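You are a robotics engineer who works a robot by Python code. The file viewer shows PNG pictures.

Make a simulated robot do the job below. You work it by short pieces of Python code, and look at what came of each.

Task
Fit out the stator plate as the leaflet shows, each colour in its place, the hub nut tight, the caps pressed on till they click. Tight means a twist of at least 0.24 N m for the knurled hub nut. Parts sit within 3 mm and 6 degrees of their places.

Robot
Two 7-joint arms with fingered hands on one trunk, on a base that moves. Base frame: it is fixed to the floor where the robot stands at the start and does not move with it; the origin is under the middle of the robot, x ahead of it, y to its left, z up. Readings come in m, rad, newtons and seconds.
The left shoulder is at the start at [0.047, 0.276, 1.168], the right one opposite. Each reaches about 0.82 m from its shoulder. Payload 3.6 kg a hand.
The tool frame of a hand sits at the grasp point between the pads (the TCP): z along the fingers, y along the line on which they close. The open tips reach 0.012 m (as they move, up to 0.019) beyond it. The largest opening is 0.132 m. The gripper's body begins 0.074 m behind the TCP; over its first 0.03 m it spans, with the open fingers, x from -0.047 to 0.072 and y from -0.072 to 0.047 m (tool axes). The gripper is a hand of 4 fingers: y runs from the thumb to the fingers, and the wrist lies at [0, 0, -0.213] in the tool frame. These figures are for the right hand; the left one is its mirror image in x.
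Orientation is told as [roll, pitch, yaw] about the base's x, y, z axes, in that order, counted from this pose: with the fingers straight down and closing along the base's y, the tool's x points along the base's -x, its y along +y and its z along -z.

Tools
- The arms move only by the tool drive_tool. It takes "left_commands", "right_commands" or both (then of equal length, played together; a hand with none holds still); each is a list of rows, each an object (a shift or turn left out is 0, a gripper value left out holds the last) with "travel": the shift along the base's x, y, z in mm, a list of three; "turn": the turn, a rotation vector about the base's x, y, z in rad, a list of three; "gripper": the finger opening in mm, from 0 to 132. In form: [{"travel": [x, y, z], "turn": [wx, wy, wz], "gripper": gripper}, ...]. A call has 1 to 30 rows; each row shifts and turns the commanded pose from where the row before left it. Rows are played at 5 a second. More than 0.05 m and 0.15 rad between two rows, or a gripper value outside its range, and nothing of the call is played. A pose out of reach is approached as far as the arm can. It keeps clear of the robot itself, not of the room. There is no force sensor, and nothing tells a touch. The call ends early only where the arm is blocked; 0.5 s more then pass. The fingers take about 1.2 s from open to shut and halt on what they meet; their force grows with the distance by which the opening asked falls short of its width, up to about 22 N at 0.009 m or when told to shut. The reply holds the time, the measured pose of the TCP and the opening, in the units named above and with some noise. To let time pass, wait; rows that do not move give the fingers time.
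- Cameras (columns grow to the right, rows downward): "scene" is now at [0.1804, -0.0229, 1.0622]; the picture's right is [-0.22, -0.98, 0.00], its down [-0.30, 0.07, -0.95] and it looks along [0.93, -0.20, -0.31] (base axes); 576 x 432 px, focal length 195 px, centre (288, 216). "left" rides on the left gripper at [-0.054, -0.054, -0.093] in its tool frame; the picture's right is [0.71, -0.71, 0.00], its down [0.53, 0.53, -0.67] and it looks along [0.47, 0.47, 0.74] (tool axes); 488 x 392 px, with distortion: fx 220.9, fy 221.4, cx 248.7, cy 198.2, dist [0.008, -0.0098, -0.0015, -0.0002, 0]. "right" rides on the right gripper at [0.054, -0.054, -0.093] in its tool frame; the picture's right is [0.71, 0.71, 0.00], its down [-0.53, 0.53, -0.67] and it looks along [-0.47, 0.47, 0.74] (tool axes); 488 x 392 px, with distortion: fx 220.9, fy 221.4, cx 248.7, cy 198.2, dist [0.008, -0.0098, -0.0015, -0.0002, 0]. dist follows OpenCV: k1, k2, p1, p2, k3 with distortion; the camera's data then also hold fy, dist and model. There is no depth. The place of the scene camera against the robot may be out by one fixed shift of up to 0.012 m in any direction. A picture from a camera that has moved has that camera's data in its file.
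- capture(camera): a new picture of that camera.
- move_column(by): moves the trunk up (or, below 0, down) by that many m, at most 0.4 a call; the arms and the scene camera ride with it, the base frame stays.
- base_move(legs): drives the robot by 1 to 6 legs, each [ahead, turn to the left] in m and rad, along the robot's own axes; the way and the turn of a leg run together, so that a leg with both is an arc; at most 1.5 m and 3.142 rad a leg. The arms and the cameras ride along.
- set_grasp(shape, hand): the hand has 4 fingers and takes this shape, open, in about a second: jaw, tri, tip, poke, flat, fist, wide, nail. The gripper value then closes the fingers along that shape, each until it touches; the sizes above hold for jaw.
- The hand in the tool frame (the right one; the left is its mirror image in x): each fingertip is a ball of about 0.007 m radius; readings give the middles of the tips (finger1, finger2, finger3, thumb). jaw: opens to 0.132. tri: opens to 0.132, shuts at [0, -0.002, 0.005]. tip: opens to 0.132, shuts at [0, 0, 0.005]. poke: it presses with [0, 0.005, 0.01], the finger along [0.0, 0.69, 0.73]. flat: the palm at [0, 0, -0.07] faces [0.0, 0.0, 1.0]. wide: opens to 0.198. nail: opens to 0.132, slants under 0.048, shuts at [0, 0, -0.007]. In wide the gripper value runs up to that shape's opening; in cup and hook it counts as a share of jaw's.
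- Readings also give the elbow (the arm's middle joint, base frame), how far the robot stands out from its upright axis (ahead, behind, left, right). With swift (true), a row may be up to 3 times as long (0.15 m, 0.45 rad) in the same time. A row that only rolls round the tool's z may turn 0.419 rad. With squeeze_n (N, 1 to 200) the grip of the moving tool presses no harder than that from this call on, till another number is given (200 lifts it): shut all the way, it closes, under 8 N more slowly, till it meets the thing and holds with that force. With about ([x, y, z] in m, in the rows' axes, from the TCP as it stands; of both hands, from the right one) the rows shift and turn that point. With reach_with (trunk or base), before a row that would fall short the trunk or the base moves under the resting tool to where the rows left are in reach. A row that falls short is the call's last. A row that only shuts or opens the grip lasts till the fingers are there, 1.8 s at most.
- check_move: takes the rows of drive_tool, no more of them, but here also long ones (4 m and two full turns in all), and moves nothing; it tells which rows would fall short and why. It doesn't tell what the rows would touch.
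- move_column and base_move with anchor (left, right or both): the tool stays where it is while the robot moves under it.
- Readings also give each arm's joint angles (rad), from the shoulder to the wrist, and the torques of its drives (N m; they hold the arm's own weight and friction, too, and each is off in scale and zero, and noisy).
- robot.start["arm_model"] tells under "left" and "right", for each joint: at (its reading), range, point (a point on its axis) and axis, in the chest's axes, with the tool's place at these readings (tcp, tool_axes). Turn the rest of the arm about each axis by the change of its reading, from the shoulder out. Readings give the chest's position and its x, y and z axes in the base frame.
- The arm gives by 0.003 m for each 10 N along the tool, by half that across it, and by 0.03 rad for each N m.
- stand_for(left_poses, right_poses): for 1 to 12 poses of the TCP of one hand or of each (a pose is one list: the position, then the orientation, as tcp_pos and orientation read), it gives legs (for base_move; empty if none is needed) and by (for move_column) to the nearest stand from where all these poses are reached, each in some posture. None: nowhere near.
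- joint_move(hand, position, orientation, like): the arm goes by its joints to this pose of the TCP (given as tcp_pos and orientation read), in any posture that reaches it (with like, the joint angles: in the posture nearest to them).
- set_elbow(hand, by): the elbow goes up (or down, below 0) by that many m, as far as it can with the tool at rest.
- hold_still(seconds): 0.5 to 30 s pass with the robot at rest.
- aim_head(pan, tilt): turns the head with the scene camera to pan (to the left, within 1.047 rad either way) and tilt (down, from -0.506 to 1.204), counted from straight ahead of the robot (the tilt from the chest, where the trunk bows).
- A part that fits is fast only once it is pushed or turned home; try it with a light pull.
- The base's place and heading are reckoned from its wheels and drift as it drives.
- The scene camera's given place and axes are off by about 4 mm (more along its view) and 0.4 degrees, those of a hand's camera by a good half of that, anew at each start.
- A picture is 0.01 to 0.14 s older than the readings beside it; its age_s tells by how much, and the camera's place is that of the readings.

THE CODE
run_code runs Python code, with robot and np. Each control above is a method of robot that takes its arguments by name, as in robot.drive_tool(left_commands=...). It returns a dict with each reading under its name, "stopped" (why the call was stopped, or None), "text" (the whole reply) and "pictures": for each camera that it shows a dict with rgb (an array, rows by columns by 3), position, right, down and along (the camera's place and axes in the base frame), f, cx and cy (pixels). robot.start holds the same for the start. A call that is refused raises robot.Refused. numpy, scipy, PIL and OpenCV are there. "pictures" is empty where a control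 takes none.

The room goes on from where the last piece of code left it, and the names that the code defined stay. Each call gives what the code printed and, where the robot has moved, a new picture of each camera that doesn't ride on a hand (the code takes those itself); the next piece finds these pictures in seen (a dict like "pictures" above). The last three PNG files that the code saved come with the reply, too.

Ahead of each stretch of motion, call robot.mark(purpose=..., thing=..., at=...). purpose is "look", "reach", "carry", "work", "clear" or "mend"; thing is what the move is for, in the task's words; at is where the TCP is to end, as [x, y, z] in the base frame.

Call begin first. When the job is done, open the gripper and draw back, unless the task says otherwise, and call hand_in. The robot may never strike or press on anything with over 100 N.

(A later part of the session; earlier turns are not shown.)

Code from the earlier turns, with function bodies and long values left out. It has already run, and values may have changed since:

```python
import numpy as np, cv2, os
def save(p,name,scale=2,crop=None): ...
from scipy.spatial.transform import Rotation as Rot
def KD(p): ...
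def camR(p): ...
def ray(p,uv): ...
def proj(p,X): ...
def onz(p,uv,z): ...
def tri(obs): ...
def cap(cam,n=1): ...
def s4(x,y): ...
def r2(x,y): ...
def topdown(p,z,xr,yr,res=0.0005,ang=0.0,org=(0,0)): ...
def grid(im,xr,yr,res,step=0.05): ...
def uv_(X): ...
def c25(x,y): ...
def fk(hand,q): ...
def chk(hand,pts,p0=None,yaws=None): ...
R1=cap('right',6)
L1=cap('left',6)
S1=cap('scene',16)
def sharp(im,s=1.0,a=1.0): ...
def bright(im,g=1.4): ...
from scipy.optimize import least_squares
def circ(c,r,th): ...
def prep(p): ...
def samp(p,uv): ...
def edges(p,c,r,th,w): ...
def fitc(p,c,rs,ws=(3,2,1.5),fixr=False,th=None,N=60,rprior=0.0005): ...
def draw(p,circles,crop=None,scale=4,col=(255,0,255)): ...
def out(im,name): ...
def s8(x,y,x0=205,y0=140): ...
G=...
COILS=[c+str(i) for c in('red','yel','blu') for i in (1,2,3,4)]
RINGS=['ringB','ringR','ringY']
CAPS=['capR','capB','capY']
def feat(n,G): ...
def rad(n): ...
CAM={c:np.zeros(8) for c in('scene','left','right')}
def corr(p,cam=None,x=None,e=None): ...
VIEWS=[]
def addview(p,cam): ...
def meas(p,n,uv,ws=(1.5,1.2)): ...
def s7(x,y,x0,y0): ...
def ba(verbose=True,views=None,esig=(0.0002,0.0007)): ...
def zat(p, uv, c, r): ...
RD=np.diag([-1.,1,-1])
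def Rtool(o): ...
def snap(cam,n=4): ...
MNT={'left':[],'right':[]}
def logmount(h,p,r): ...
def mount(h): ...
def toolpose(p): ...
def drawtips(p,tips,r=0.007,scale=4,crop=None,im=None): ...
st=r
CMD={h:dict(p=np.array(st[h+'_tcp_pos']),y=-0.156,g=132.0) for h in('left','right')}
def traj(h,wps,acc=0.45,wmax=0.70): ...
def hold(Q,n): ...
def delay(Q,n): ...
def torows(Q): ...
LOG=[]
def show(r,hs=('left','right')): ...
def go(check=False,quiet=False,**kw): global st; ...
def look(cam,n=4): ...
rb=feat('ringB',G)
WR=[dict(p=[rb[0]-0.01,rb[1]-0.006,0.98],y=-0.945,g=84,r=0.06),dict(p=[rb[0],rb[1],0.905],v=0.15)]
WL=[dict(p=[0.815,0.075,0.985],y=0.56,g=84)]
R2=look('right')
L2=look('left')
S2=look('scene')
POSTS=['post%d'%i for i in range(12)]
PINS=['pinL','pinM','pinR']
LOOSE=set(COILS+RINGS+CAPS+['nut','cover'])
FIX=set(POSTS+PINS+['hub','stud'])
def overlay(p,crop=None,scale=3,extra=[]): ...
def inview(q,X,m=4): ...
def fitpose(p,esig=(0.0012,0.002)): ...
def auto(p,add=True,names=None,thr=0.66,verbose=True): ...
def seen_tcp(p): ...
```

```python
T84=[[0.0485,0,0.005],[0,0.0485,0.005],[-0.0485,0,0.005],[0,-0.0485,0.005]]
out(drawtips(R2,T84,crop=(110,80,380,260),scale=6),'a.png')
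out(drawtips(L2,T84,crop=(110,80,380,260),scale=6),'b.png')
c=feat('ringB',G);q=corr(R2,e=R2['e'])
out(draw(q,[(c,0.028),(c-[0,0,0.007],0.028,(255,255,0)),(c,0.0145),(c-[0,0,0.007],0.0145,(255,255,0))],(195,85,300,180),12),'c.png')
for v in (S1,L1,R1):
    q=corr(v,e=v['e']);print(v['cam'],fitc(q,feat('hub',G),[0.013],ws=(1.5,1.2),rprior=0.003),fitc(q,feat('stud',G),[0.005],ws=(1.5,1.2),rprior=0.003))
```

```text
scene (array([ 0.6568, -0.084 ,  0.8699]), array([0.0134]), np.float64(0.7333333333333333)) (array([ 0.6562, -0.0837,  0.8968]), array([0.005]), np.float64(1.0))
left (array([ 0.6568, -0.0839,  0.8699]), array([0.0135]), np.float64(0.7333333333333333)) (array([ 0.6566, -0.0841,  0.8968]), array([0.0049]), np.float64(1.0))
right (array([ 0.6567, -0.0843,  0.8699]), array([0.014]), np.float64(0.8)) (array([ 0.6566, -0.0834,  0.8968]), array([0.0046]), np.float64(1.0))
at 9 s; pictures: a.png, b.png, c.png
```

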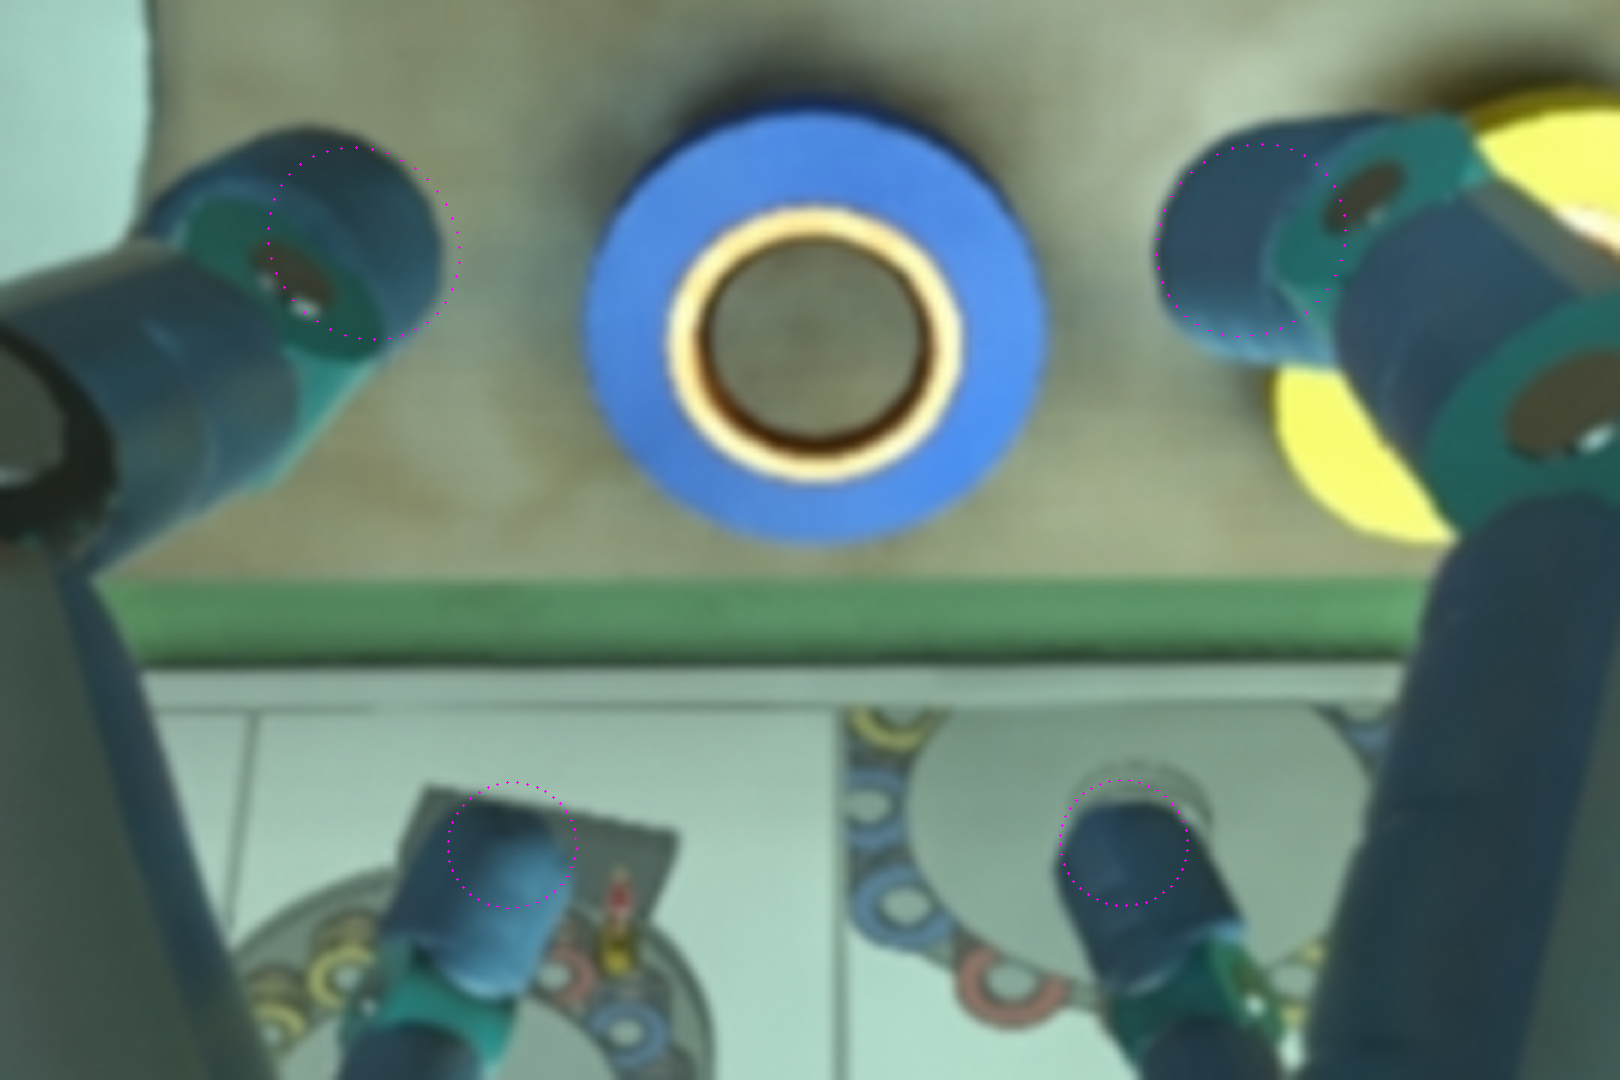

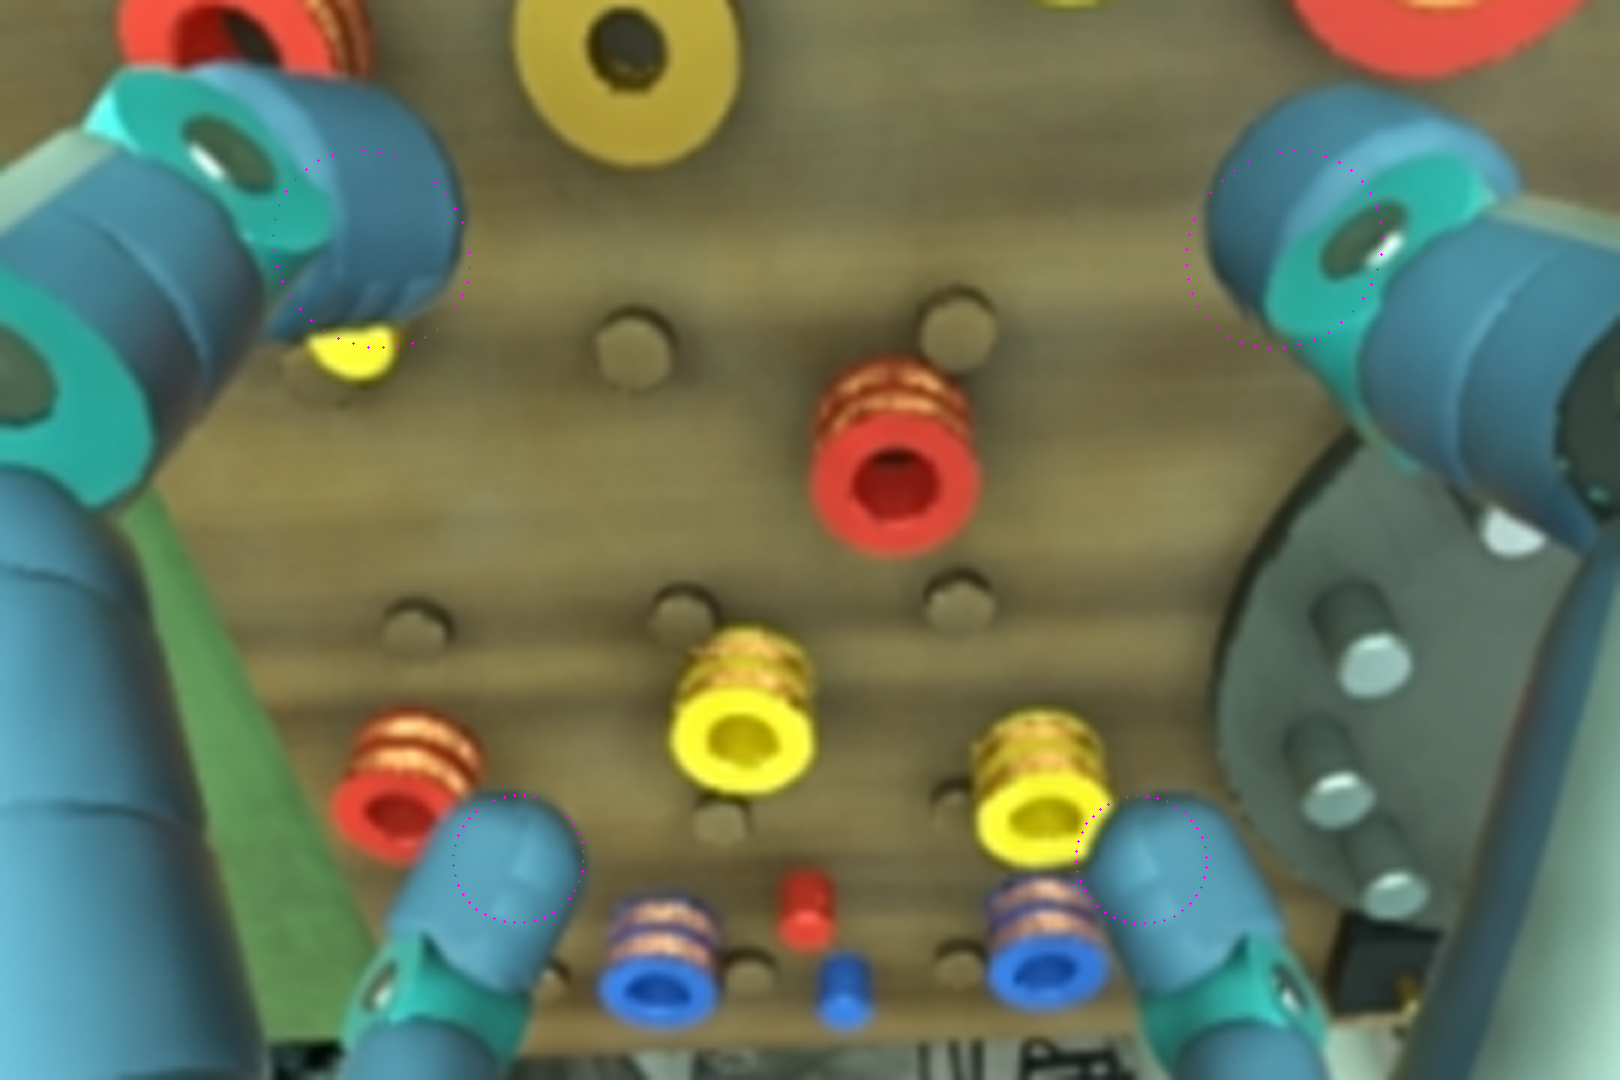

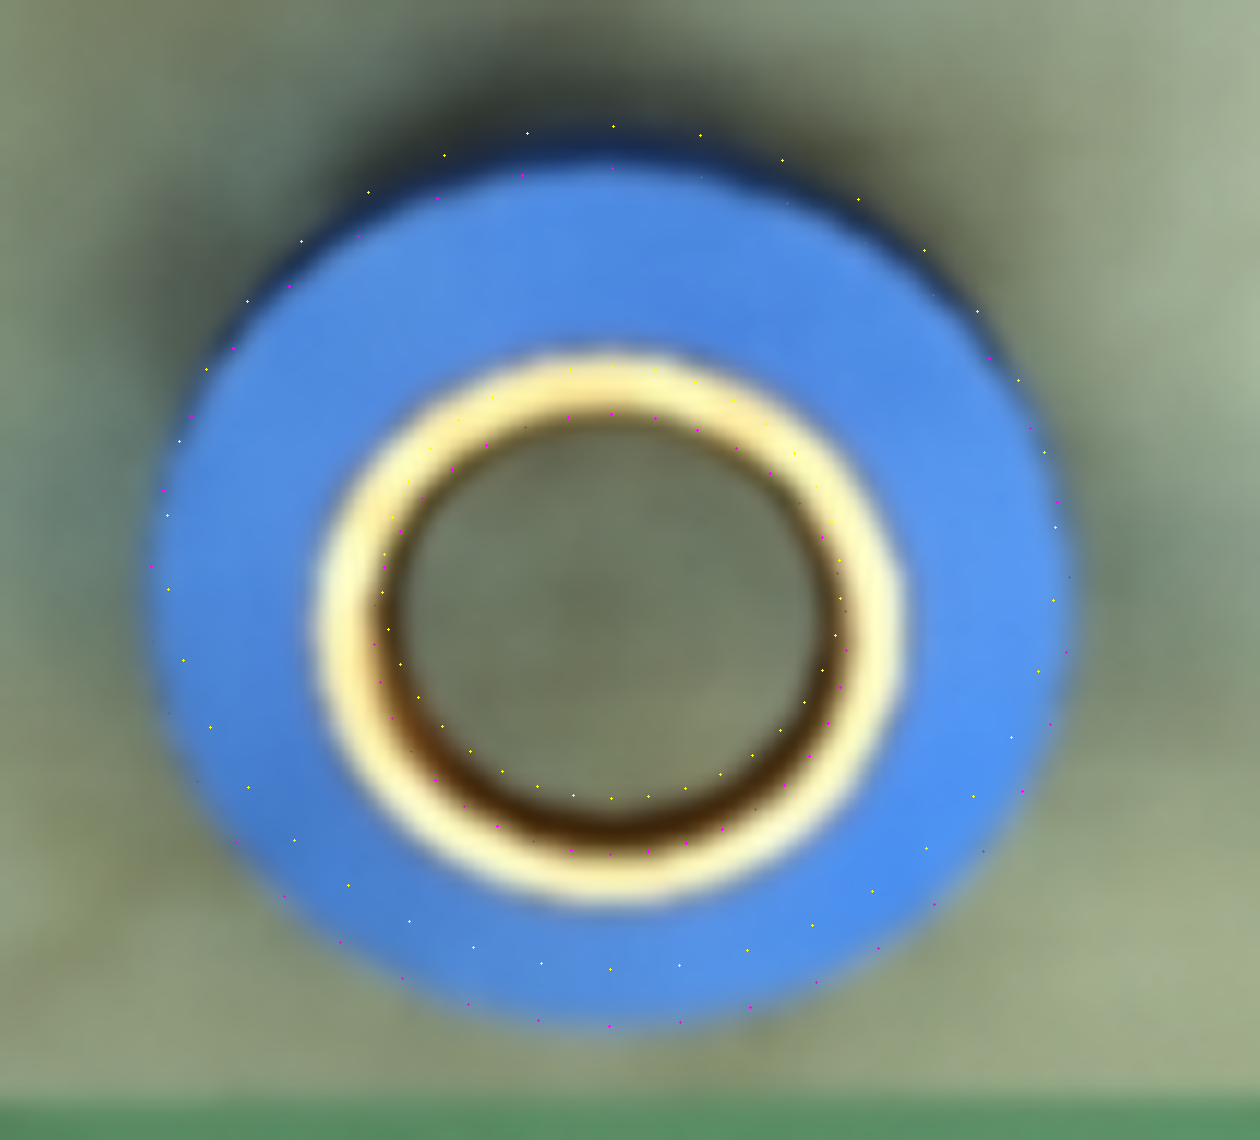

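```python
def mount(h):
    s=1 if h=='right' else -1
    al=np.array([-0.472*s,0.472,0.7446]);al/=np.linalg.norm(al);rt=np.array([1,s,0])/np.sqrt(2);dn=np.cross(al,rt)
    return np.array([0.0537*s,-0.0537,-0.0935]),np.array([rt,dn,al]).T
print(mount('left'),mount('right'))
def toolcam(h,x=None):
    t,R=mount(h);p=dict(position=t,right=R[:,0],down=R[:,1],along=R[:,2],f=220.9,fy=221.4,cx=248.7,cy=198.2,dist=R2['dist'],cam=h);return corr(p,x=x)
def s6(x,y): return (110+(x+.5)/6-.5,80+(y+.5)/6-.5)
TIPOBS={'right':{(0,-1):s6(335,232),(1,0):s6(1262,245),(-1,0):s6(500,868),(0,1):s6(1128,870)},
        'left':{(-1,0):s6(352,200),(0,-1):s6(1322,200),(0,1):s6(512,862),(1,0):s6(1160,862)}}
G['tipdr']=0.001;G['tipdz']=0.0
def tipres(g,cx):
    o=[(g['tipdr']-0.0007)/0.001,(g['tipdz']+0.0005)/0.0008]
    for h in TIPOBS:
        q=toolcam(h,cx[h])
        for d,uv in TIPOBS[h].items():
            rr=0.0489+g['tipdr'];o+=list((proj(q,np.array([d[0]*rr,d[1]*rr,0.005+g['tipdz']]))-uv)/1.3)
    return np.array(o)
print(tipres(G,CAM))
EXTRA=[tipres]
ba(esig=(0.001,0.0015));print(tipres(G,CAM))
def tcp_seen(p):
    q=corr(p,e=p['e']);tc=toolcam(p['cam']);Rt=camR(q)@camR(tc).T;return q['position']-Rt@tc['position'],Rt
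for p in (R2,L2):
    h=p['cam'];print(h,'cmd',p['cmd'][h]['p'],'read',p['st'][h+'_tcp_pos'],'cam',toolpose(p)[0],'seen',*tcp_seen(p))
print(feat('ringB',G))
```

```text
(array([-0.0537, -0.0537, -0.0935]), array([[ 0.7071,  0.5265,  0.472 ],
       [-0.7071,  0.5265,  0.472 ],
       [ 0.    , -0.6675,  0.7446]])) (array([ 0.0537, -0.0537, -0.0935]), array([[ 0.7071, -0.5265, -0.472 ],
       [ 0.7071,  0.5265,  0.472 ],
       [ 0.    , -0.6675,  0.7446]]))
[ 0.3     0.625   3.0762  0.8207  2.4891 -1.2249  1.5092 -1.1923  1.6387 -1.7317  0.7389  5.5045 -2.5981  5.6851 -0.0422  0.8456 -1.3317  1.0341]
scene [  0.1461  -0.1736  -4.7457  -4.9071   6.0943 -10.4477] [-0.1949 -0.3516] sd [1.4 1.6 1.4 2.4 2.5 2. ]
left [-0.0718  0.938   2.1506 -3.9048 -1.5045 -2.3657] [-0.3414 -0.3024] sd [0.4 0.6 1.  2.2 2.1 2. ]
right [ 2.4078  0.3942 -1.9493  0.5823  0.6018  2.9894] [-0.0575 -0.1196] sd [0.5 0.7 1.2 2.7 2.8 2.7]
{'px': (0.6554, np.float64(0.7)), 'py': (-0.0827, np.float64(0.7)), 'pR': (0.0781, np.float64(0.3)), 'pa': (-0.1588, np.float64(2.3)), 'zpost': (0.8698, np.float64(1.4)), 'zhub': (0.8705, np.float64(1.4)), 'zstud': (0.8974, np.float64(1.4)), 'zpin': (0.8604, np.float64(1.5)), 'upin': (-0.116, np.float64(0.4)), 'dpin': (0.034, np.float64(0.2)), 'zcoil': (0.8607, np.float64(1.4)), 'zring': (0.854, np.float64(1.4)), 'zcap': (0.8549, np.float64(1.4)), 'znut': (0.8518, np.float64(1.5)), 'zcov': (0.8529, np.float64(1.5)), 'zplate': (0.845, np.float64(50.0)), 'zpeg': (0.84, np.float64(50.0)), 'tipdr': (0.0017, np.float64(0.4)), 'tipdz': (-0.0003, np.float64(0.7))}
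0 scene 36 med 0.11 [-0.1  0.   0.1 -0.7  0.4  0.1] {}
1 left 19 med 0.18 [-0.4 -0.8 -0.4  0.4  0.1  0.5] {}
2 right 16 med 0.09 [ 0.3 -0.   0.6  0.3 -0.  -0.6] {}
3 right 1 med 0.02 [-0.2  0.4 -0.1  0.1  0.1  0.1] {}
4 left 17 med 0.08 [ 0.4  0.5 -0.   0.2  0.  -0.3] {}
[ 0.9817  0.19   -0.1285  1.2818  0.6404 -0.686  -0.5637 -0.2529  0.1964 -0.7602 -0.2553  0.5904  0.2392  0.8333 -0.3474 -0.7186  0.0951 -0.5105]
right cmd [ 0.8031 -0.1928  0.905 ] read [0.7993, -0.1932, 0.908] cam [ 0.802  -0.1925  0.9091] seen [ 0.8018 -0.1921  0.9089] [[-0.5862  0.8102  0.0016]
 [ 0.8102  0.5862 -0.0031]
 [-0.0035 -0.0005 -1.    ]]
left cmd [0.815 0.075 0.985] read [0.8151, 0.074, 0.9889] cam [0.8148 0.0732 0.9875] seen [0.8152 0.0737 0.9875] [[-0.8491 -0.5283 -0.0026]
 [-0.5283  0.8491  0.0034]
 [ 0.0004  0.0043 -1.    ]]
[ 0.8008 -0.1918  0.854 ]
at 9 s; pictures: none, as the robot has not moved
```

```python
def rel(p,target):
    # commanded position that brings the seen TCP of picture p to target
    return p['cmd'][p['cam']]['p']+np.array(target)-tcp_seen(p)[0]
rb=feat('ringB',G);tg=rb+[0,0,0.0018]
robot.mark(purpose='reach',thing='blue ring',at=list(tg))
go(right=[dict(p=rel(R2,tg),g=70,v=0.08)])
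R3=look('right');S3=look('scene')
auto(R3);print(tcp_seen(R3)[0],tg,toolpose(R3)[0],st['right_fingertips'])
out(overlay(R3),'a.png');save(S3,'c.png',10,(280,90,390,180))
```

```text
right t 9.9 tcp [0.8004, -0.193, 0.8531] d [-1.7 -0.4  1.2] ori [-0.001, -0.004, -0.946] cmdyaw -0.945 open 0.0703 q [1.407, 0.417, -1.342, 1.07, 1.48, -1.417, 0.138]
right e [0. 0. 0. 0. 0. 0.] {}
[ 0.8    -0.1939  0.8537] [ 0.8008 -0.1918  0.8558] [ 0.8    -0.1939  0.8537] [[0.0425, -0.0003, 0.0067], [0.0006, 0.0418, 0.0063], [-0.0423, -0.0001, 0.006], [0.0005, -0.0419, 0.0046]]
at 10 s; pictures: scene, a.png, c.png
```

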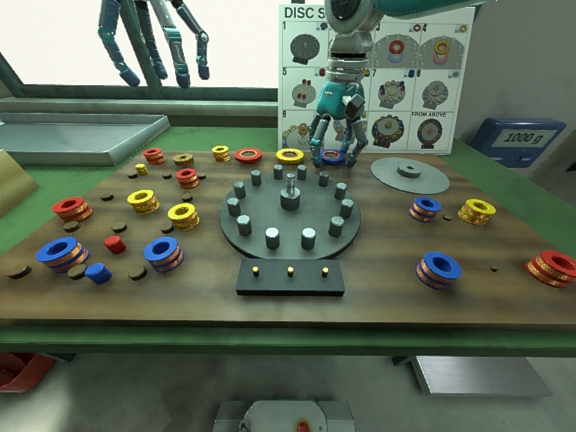

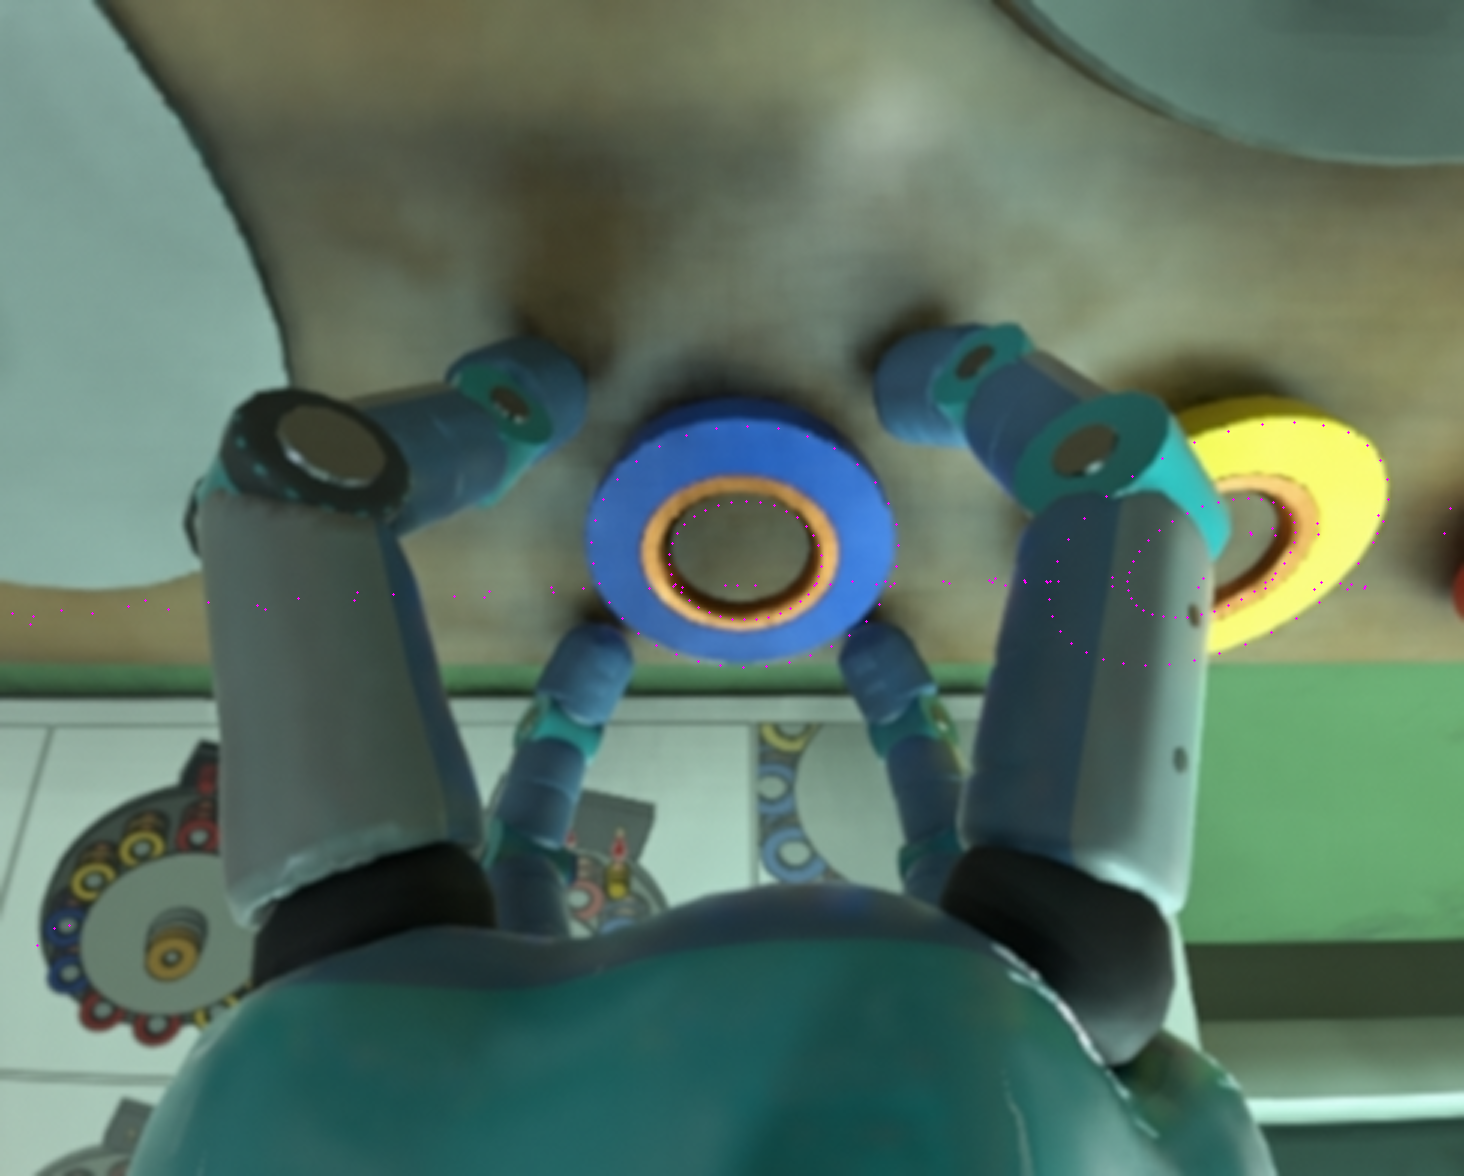

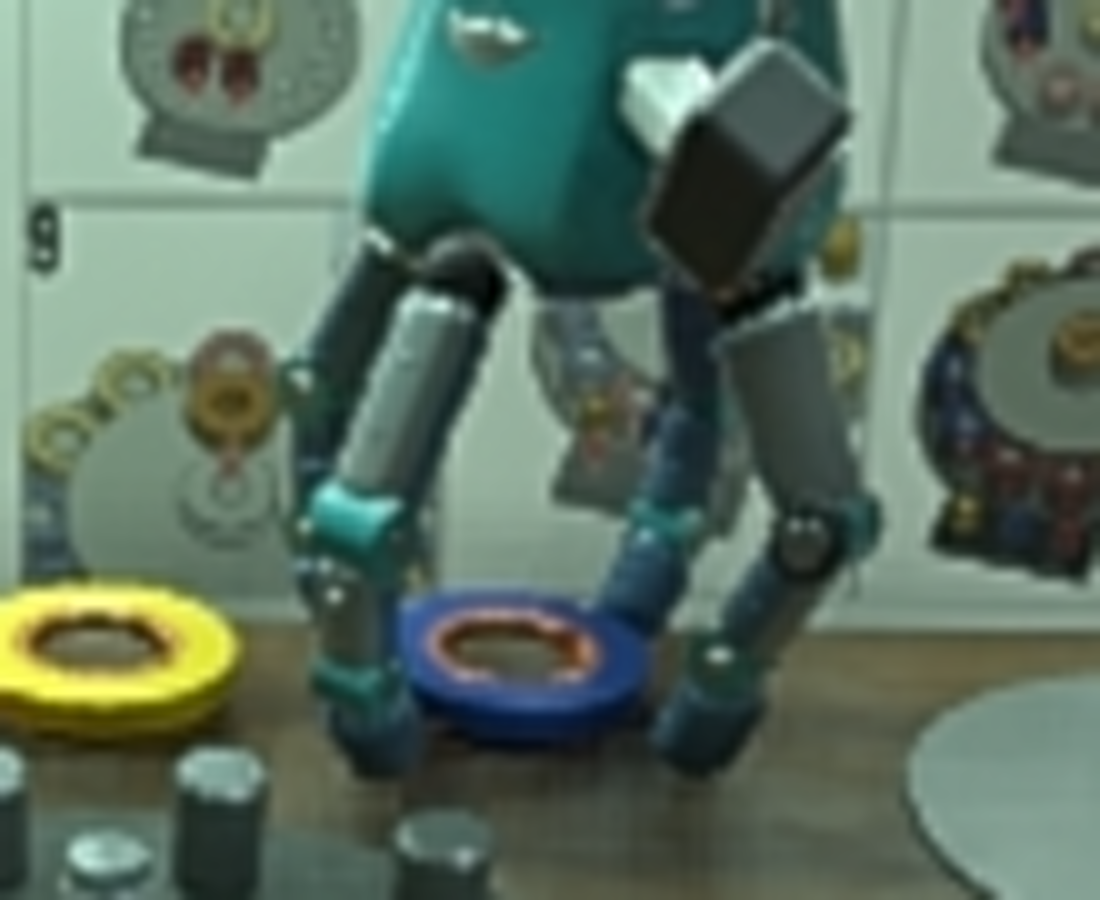

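```python
def fit3(p,c,rs,ws=(5,3,1.5,1.2),N=72,zsig=None,dzs=None):
    c=np.array(c,float);z0=c[2];th=np.linspace(0,2*np.pi,N,endpoint=False);dzs=dzs or [0]*len(rs)
    for w in ws:
        E=[edges(p,c+[0,0,dz],r,th,w) for r,dz in zip(rs,dzs)]
        def f(x):
            o=[(((proj(p,circ(x+[0,0,dz],r,th))-e)*n).sum(1)*np.minimum(1,g/25))[ok] for r,dz,(e,n,g,ok) in zip(rs,dzs,E)]
            return np.concatenate(o+[[(x[2]-z0)/(zsig or 1)*0.5]])
        s=least_squares(f,c,loss='cauchy',f_scale=0.35 if w<2 else 1,x_scale=0.001);c=s.x
    res=s.fun[:-1]
    return c,np.sum(np.abs(res)<0.4)/(N*len(rs))
def tview(p):
    q=toolcam(p['cam']);prep(p);q['rgb']=p['rgb'];q['_f']=p['_f'];return q
VIEWS.pop()
q=tview(R3);c,sc=fit3(q,[0,0,0],[0.028,0.0178]);print(c*1000,sc,fitc(q,c,[0.028,0.0178,0.0146],ws=(1.2,)))
q2=tview(R2);c2,sc=fit3(q2,[0,0,0.055],[0.028,0.0178]);print(c2*1000,sc,fitc(q2,c2,[0.028,0.0178,0.0146],ws=(1.2,)))
for ro in (0.028,0.0282): print(ro,fit3(q,c,[ro],ws=(1.5,1.2))[0]*1000,fit3(q2,c2,[ro],ws=(1.5,1.2))[0]*1000)
print(R3['cmd']['right']['p']-R2['cmd']['right']['p'])
out(draw(q,[(c,0.028),(c+[0,0,0.007],0.028,(255,255,0)),(c,0.0145),(c,0.0178)],(185,120,310,230),10),'c.png')
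```

```text
[ 1.3602  0.2998 -0.3806] 0.9027777777777778 (array([ 0.0014,  0.0003, -0.0004]), array([0.0279, 0.0179, 0.0148]), np.float64(0.8555555555555555))
[ 0.8876 -0.5844 54.9263] 0.9861111111111112 (array([ 0.0009, -0.0006,  0.0549]), array([0.028 , 0.0178, 0.0147]), np.float64(0.9888888888888889))
0.028 [ 1.2462  0.4699 -0.0264] [ 0.856  -0.4861 55.186 ]
0.0282 [0.868  0.8372 0.6223] [ 0.4641 -0.1108 56.2574]
[-0.001   0.0003 -0.0531]
at 10 s; pictures: c.png
```

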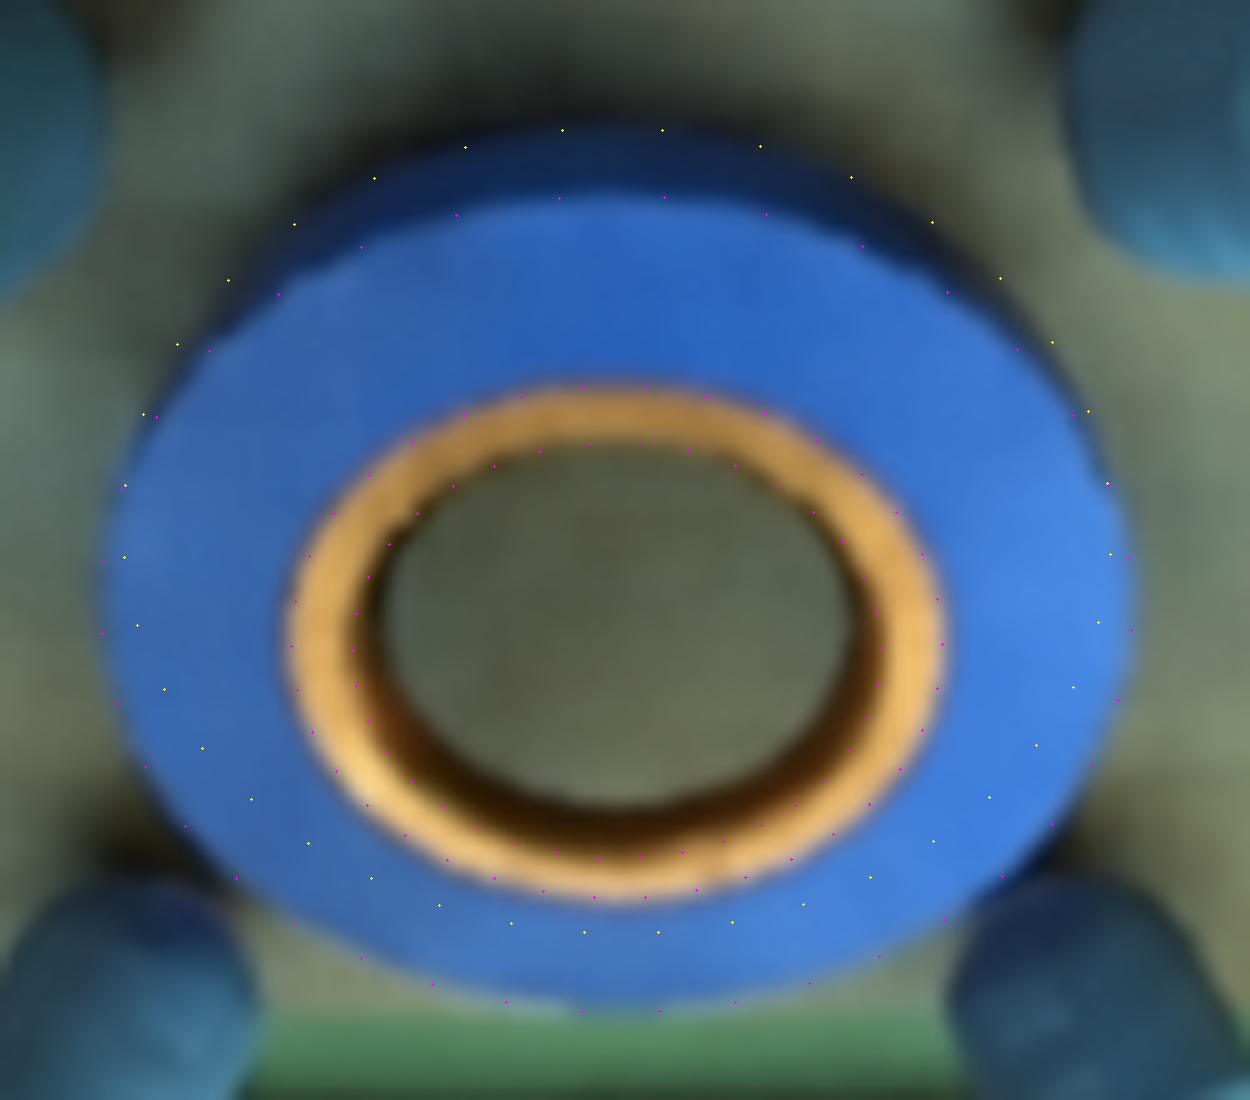

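```python
def Rz(y): return Rot.from_euler('z',y).as_matrix()@RD
def t2b(h,v): return Rz(CMD[h]['y'])@np.array(v)
def seq(h,steps):
    c=CMD[h];Q=[np.r_[c['p'],c['y'],c['g']]]
    for s in steps:
        l=Q[-1];Q.append(np.r_[s['p'] if 'p' in s else l[:3]+np.array(s.get('d',[0,0,0])),s.get('y',l[3]),s.get('g',l[4])])
    return np.array(Q)
robot.mark(purpose='reach',thing='blue ring',at=list(tg))
go(right=seq('right',[dict(d=t2b('right',[0.0012,0.0004,-0.0016]),g=63),dict(g=56),dict(g=51)]))
R4=look('right');q=tview(R4);c,sc=fit3(q,[0,0,0.0015],[0.028,0.0178]);print(c*1000,sc,st['right_fingertips'])
out(draw(q,[(c,0.028),(c+[0,0,0.007],0.028,(255,255,0)),(c,0.0145),(c,0.0178)],(130,80,370,270),6),'c.png')
```

```text
right t 11.4 tcp [0.8002, -0.1927, 0.8559] d [-1.5 -1.3  2.4] ori [-0.001, -0.004, -0.946] cmdyaw -0.945 open 0.0538 q [1.41, 0.415, -1.34, 1.07, 1.482, -1.421, 0.141]
[-0.3431 -0.6334  1.0041] 0.7916666666666666 [[0.0316, -0.0001, 0.0048], [0.0005, 0.0302, 0.004], [-0.0317, 0.0006, 0.0055], [0.0003, -0.0332, 0.0049]]
at 11 s; pictures: scene, c.png
```

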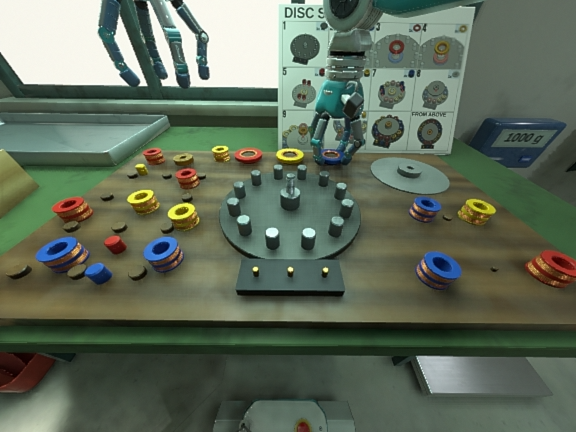

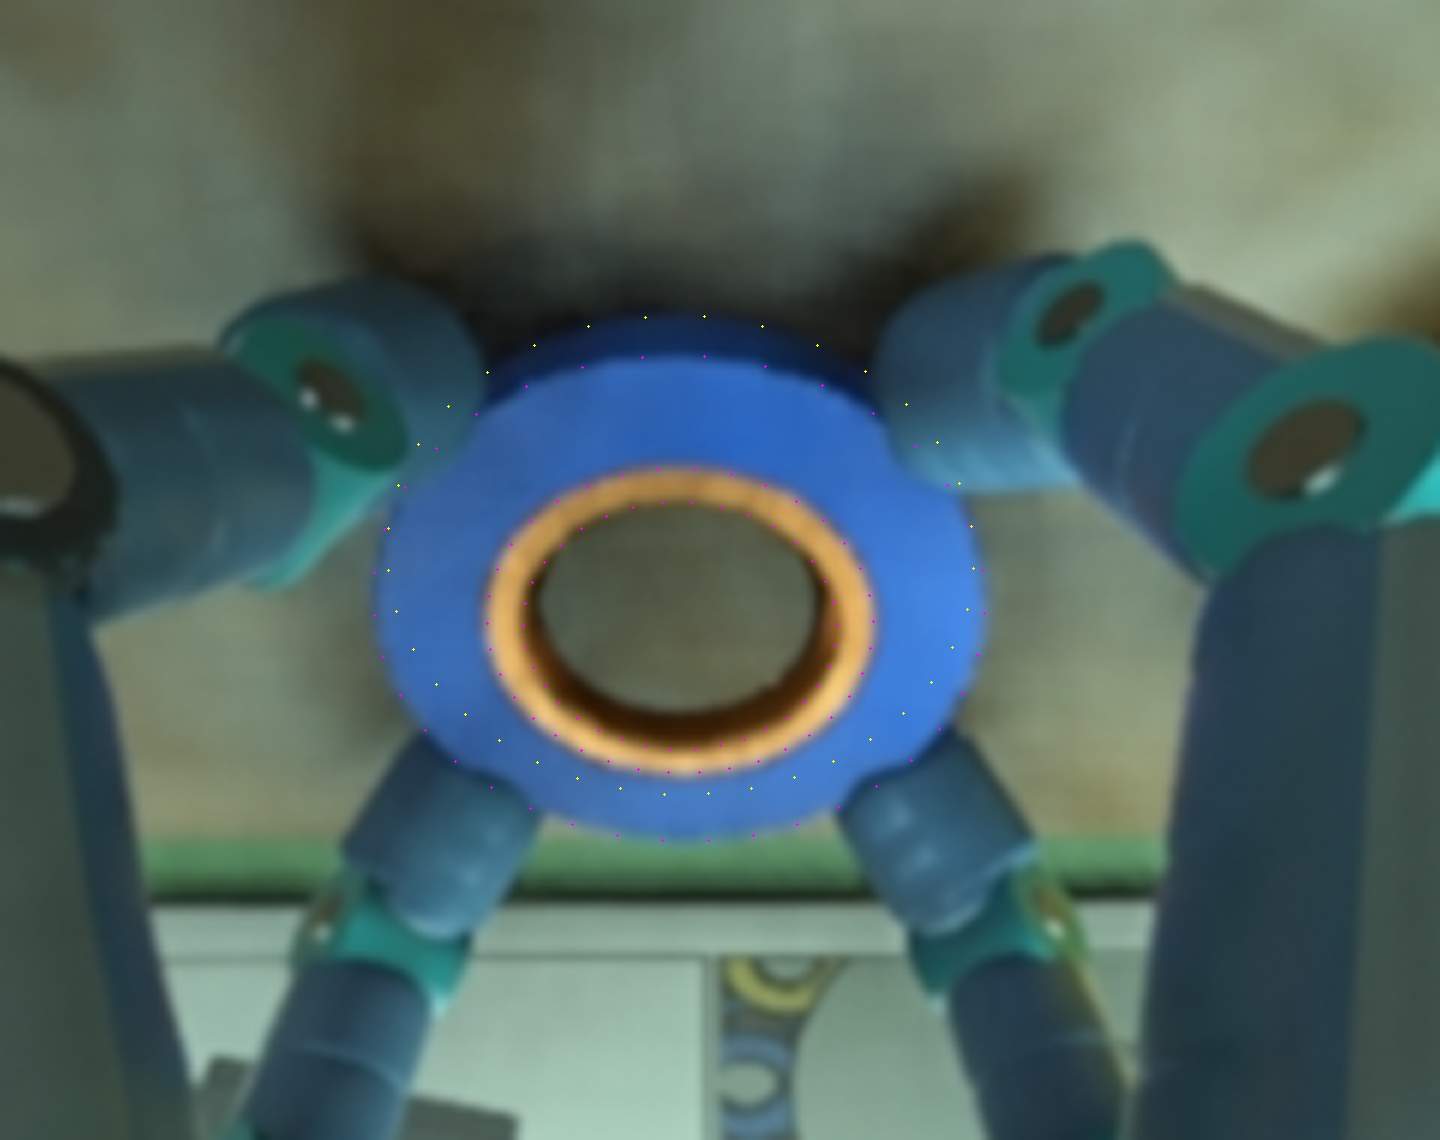

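```python
hub=feat('hub',G);p0=CMD['right']['p'].copy();LOOSE.discard('ringB')
tg=np.array([hub[0],hub[1],0.884])
robot.mark(purpose='carry',thing='blue ring',at=[hub[0],hub[1],0.861])
W=[dict(p=p0+[0,0,0.014],v=0.06,r=0.004),dict(p=p0+[-0.01,0.008,0.07],v=0.15,r=0.04),dict(p=[hub[0]+0.001,hub[1],0.93],r=0.022),dict(p=tg+[0.001,0,-0.0015],v=0.07)]
go(right=W)
R5=look('right');auto(R5);q=tview(R5);c,sc=fit3(q,[0,0,0.001],[0.028,0.0178]);print(c*1000,sc,st['right_fingertips'])
T,Rt=tcp_seen(R5);print(T,toolpose(R5)[0],'ring top',T+Rt@c,'hub',hub,Rt)
out(overlay(R5,extra=[(T+Rt@c,0.028,(255,255,0)),(T+Rt@c,0.0146,(255,255,0))]),'a.png');save(look('scene'),'c.png',7,(210,110,370,260))
```

```text
right t 14.0 tcp [0.6546, -0.0824, 0.8851] d [-1.8  0.3  2.6] ori [-0.002, 0.006, -0.947] cmdyaw -0.945 open 0.0533 q [1.464, 0.408, -1.367, 1.686, 1.464, -1.471, 0.778]
right e [-0.8  1.3 -0.2  0.6 -2.2 -1.1] {'nut': 0.1, 'post0': 0.1, 'post10': 0.1, 'post11': 0.1, 'post3': 0.1, 'post4': 0.1, 'post7': 0.3, 'red2': 0.1, 'ringY': 0.5, 'stud': 0.7}
[-0.5253 -0.4382  1.7433] 0.8125 [[0.0316, -0.0001, 0.0048], [0.0, 0.0309, 0.0051], [-0.0317, 0.0006, 0.0055], [0.0003, -0.0332, 0.0049]]
[ 0.6543 -0.082   0.8853] [ 0.6549 -0.0833  0.8853] ring top [ 0.6543 -0.0827  0.8836] hub [ 0.6554 -0.0827  0.8705] [[-0.5842  0.8116 -0.0026]
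 [ 0.8116  0.5842  0.0025]
 [ 0.0035 -0.0006 -1.    ]]
at 14 s; pictures: scene, a.png, c.png
```

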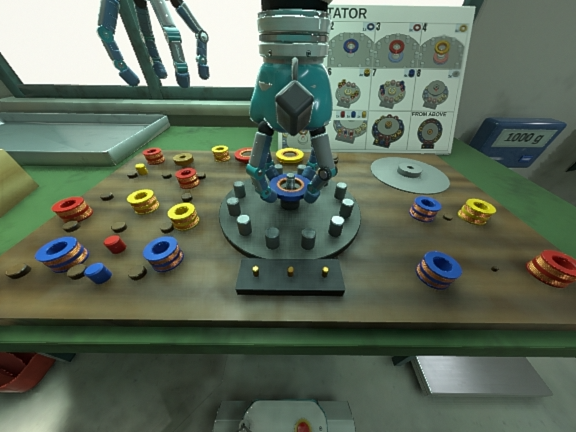

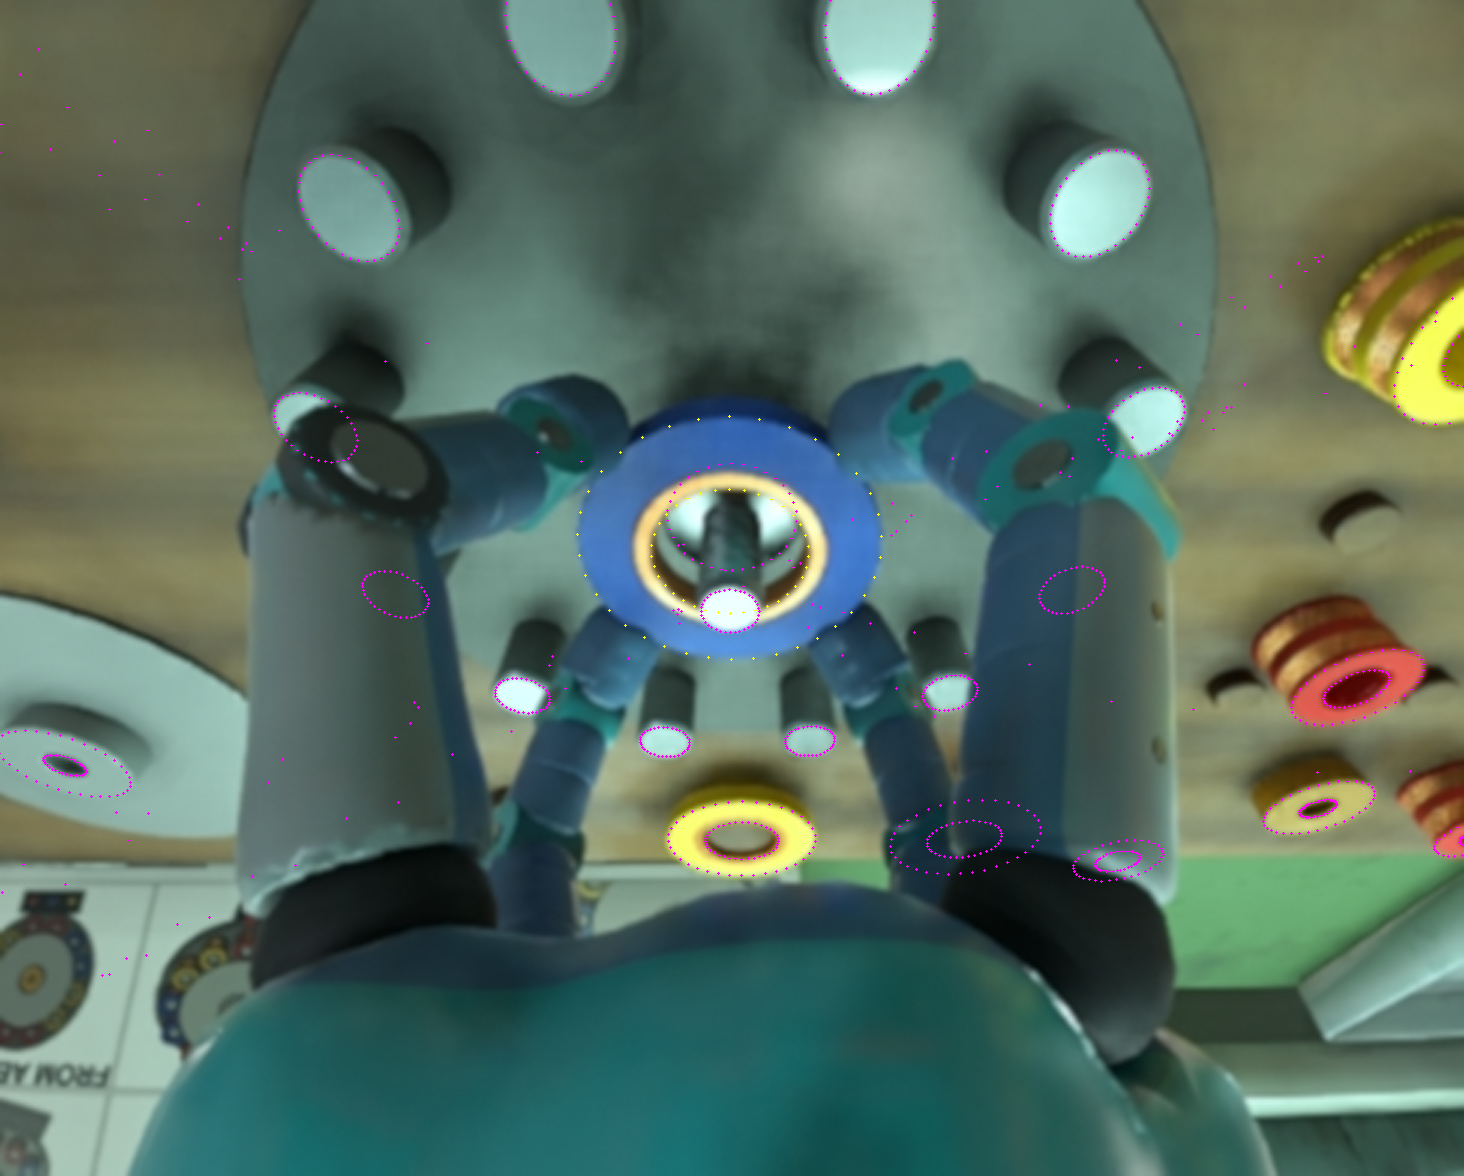

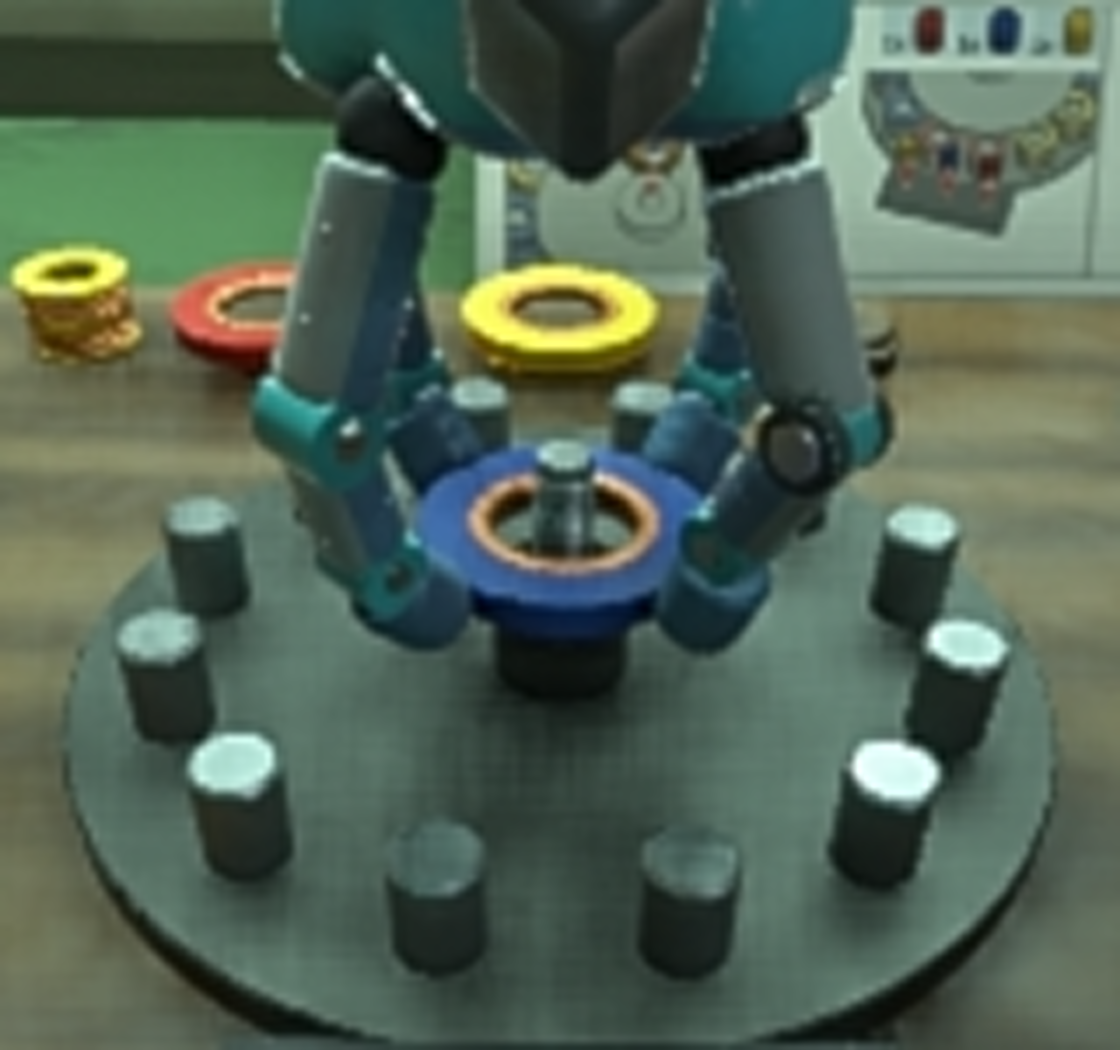

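```python
ba(esig=(0.001,0.0015))
def inhand(p,c0,rs,**k):
    c,sc=fit3(tview(p),c0,rs,**k);T,Rt=tcp_seen(p);return c,T+Rt@c,sc
c,X,sc=inhand(R5,c,[0.028,0.0178]);hub=feat('hub',G);print(c*1000,X,hub,sc)
d=hub-X;T=tcp_seen(R5)[0];p0=CMD['right']['p'].copy();print(d*1000)
go(right=[dict(p=p0+[d[0],d[1],-0.002],v=0.02,r=0.001),dict(p=p0+[d[0],d[1],0.8635-T[2]],v=0.025)])
R6=look('right');auto(R6);c,X,sc=inhand(R6,c,[0.028,0.0178]);print(c*1000,X,hub,sc,tcp_seen(R6)[0])
out(overlay(R6,extra=[(X,0.028,(255,255,0)),(X,0.0146,(255,255,0))]),'a.png');save(look('scene'),'c.png',7,(210,110,370,260))
```

```text
scene [  0.5989  -0.6264  -4.6737  -4.9309   5.6767 -10.6409] [-0.2078 -0.3988] sd [1.3 1.4 1.4 2.4 2.4 2. ]
left [-0.1015  0.9928  1.8952 -3.4229 -1.0238 -2.5991] [-0.3399 -0.3304] sd [0.4 0.6 1.  2.2 2.  1.9]
right [ 2.4074  0.1224 -2.1483 -0.9708  0.2393  3.5164] [-0.1819 -0.1955] sd [0.4 0.6 1.  2.  2.  2. ]
{'px': (0.6556, np.float64(0.6)), 'py': (-0.0831, np.float64(0.6)), 'pR': (0.0781, np.float64(0.2)), 'pa': (-0.1582, np.float64(2.1)), 'zpost': (0.8701, np.float64(1.1)), 'zhub': (0.8708, np.float64(1.2)), 'zstud': (0.8973, np.float64(1.1)), 'zpin': (0.8607, np.float64(1.2)), 'upin': (-0.1159, np.float64(0.4)), 'dpin': (0.034, np.float64(0.2)), 'zcoil': (0.861, np.float64(1.1)), 'zring': (0.8542, np.float64(1.2)), 'zcap': (0.8552, np.float64(1.2)), 'znut': (0.8521, np.float64(1.2)), 'zcov': (0.8532, np.float64(1.3)), 'zplate': (0.845, np.float64(50.0)), 'zpeg': (0.84, np.float64(50.0)), 'tipdr': (0.0018, np.float64(0.4)), 'tipdz': (-0.0003, np.float64(0.7))}
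0 scene 36 med 0.12 [-0.  -0.   0.1 -0.7  0.4  0.2] {}
1 left 19 med 0.18 [-0.4 -0.9 -0.4  0.4  0.1  0.6] {}
2 right 16 med 0.10 [ 0.5 -0.3  0.2 -0.3  0.2 -0.4] {}
3 right 1 med 0.01 [-0.   0.1 -0.   0.   0.   0. ] {}
4 left 17 med 0.08 [ 0.3  0.2  0.1  0.1 -0.  -0.3] {}
5 right 10 med 0.08 [-0.3  0.8  0.1  0.4 -0.7 -0.2] {}
[-0.3498 -0.5704  1.5531] [ 0.6544 -0.083   0.8839] [ 0.6556 -0.0831  0.8708] 0.8333333333333334
[  1.1818  -0.0589 -13.1704]
right t 15.4 tcp [0.6554, -0.0822, 0.863] d [-2.2  0.6  2.5] ori [0.0, 0.004, -0.947] cmdyaw -0.945 open 0.0533 q [1.431, 0.391, -1.395, 1.66, 1.426, -1.443, 0.766]
right e [-1.   0.5 -1.5 -0.   0.3 -0.2] {'hub': 0.4, 'nut': 0.1, 'post0': 0.2, 'post11': 0.2, 'post3': 0.0, 'post4': 0.2, 'post7': 0.1, 'post8': 0.3, 'red2': 0.1, 'stud': 0.3}
[-0.331  -0.5622  1.7246] [ 0.6563 -0.083   0.8614] [ 0.6556 -0.0831  0.8708] 0.6875 [ 0.6566 -0.0824  0.8632]
at 15 s; pictures: scene, a.png, c.png
```

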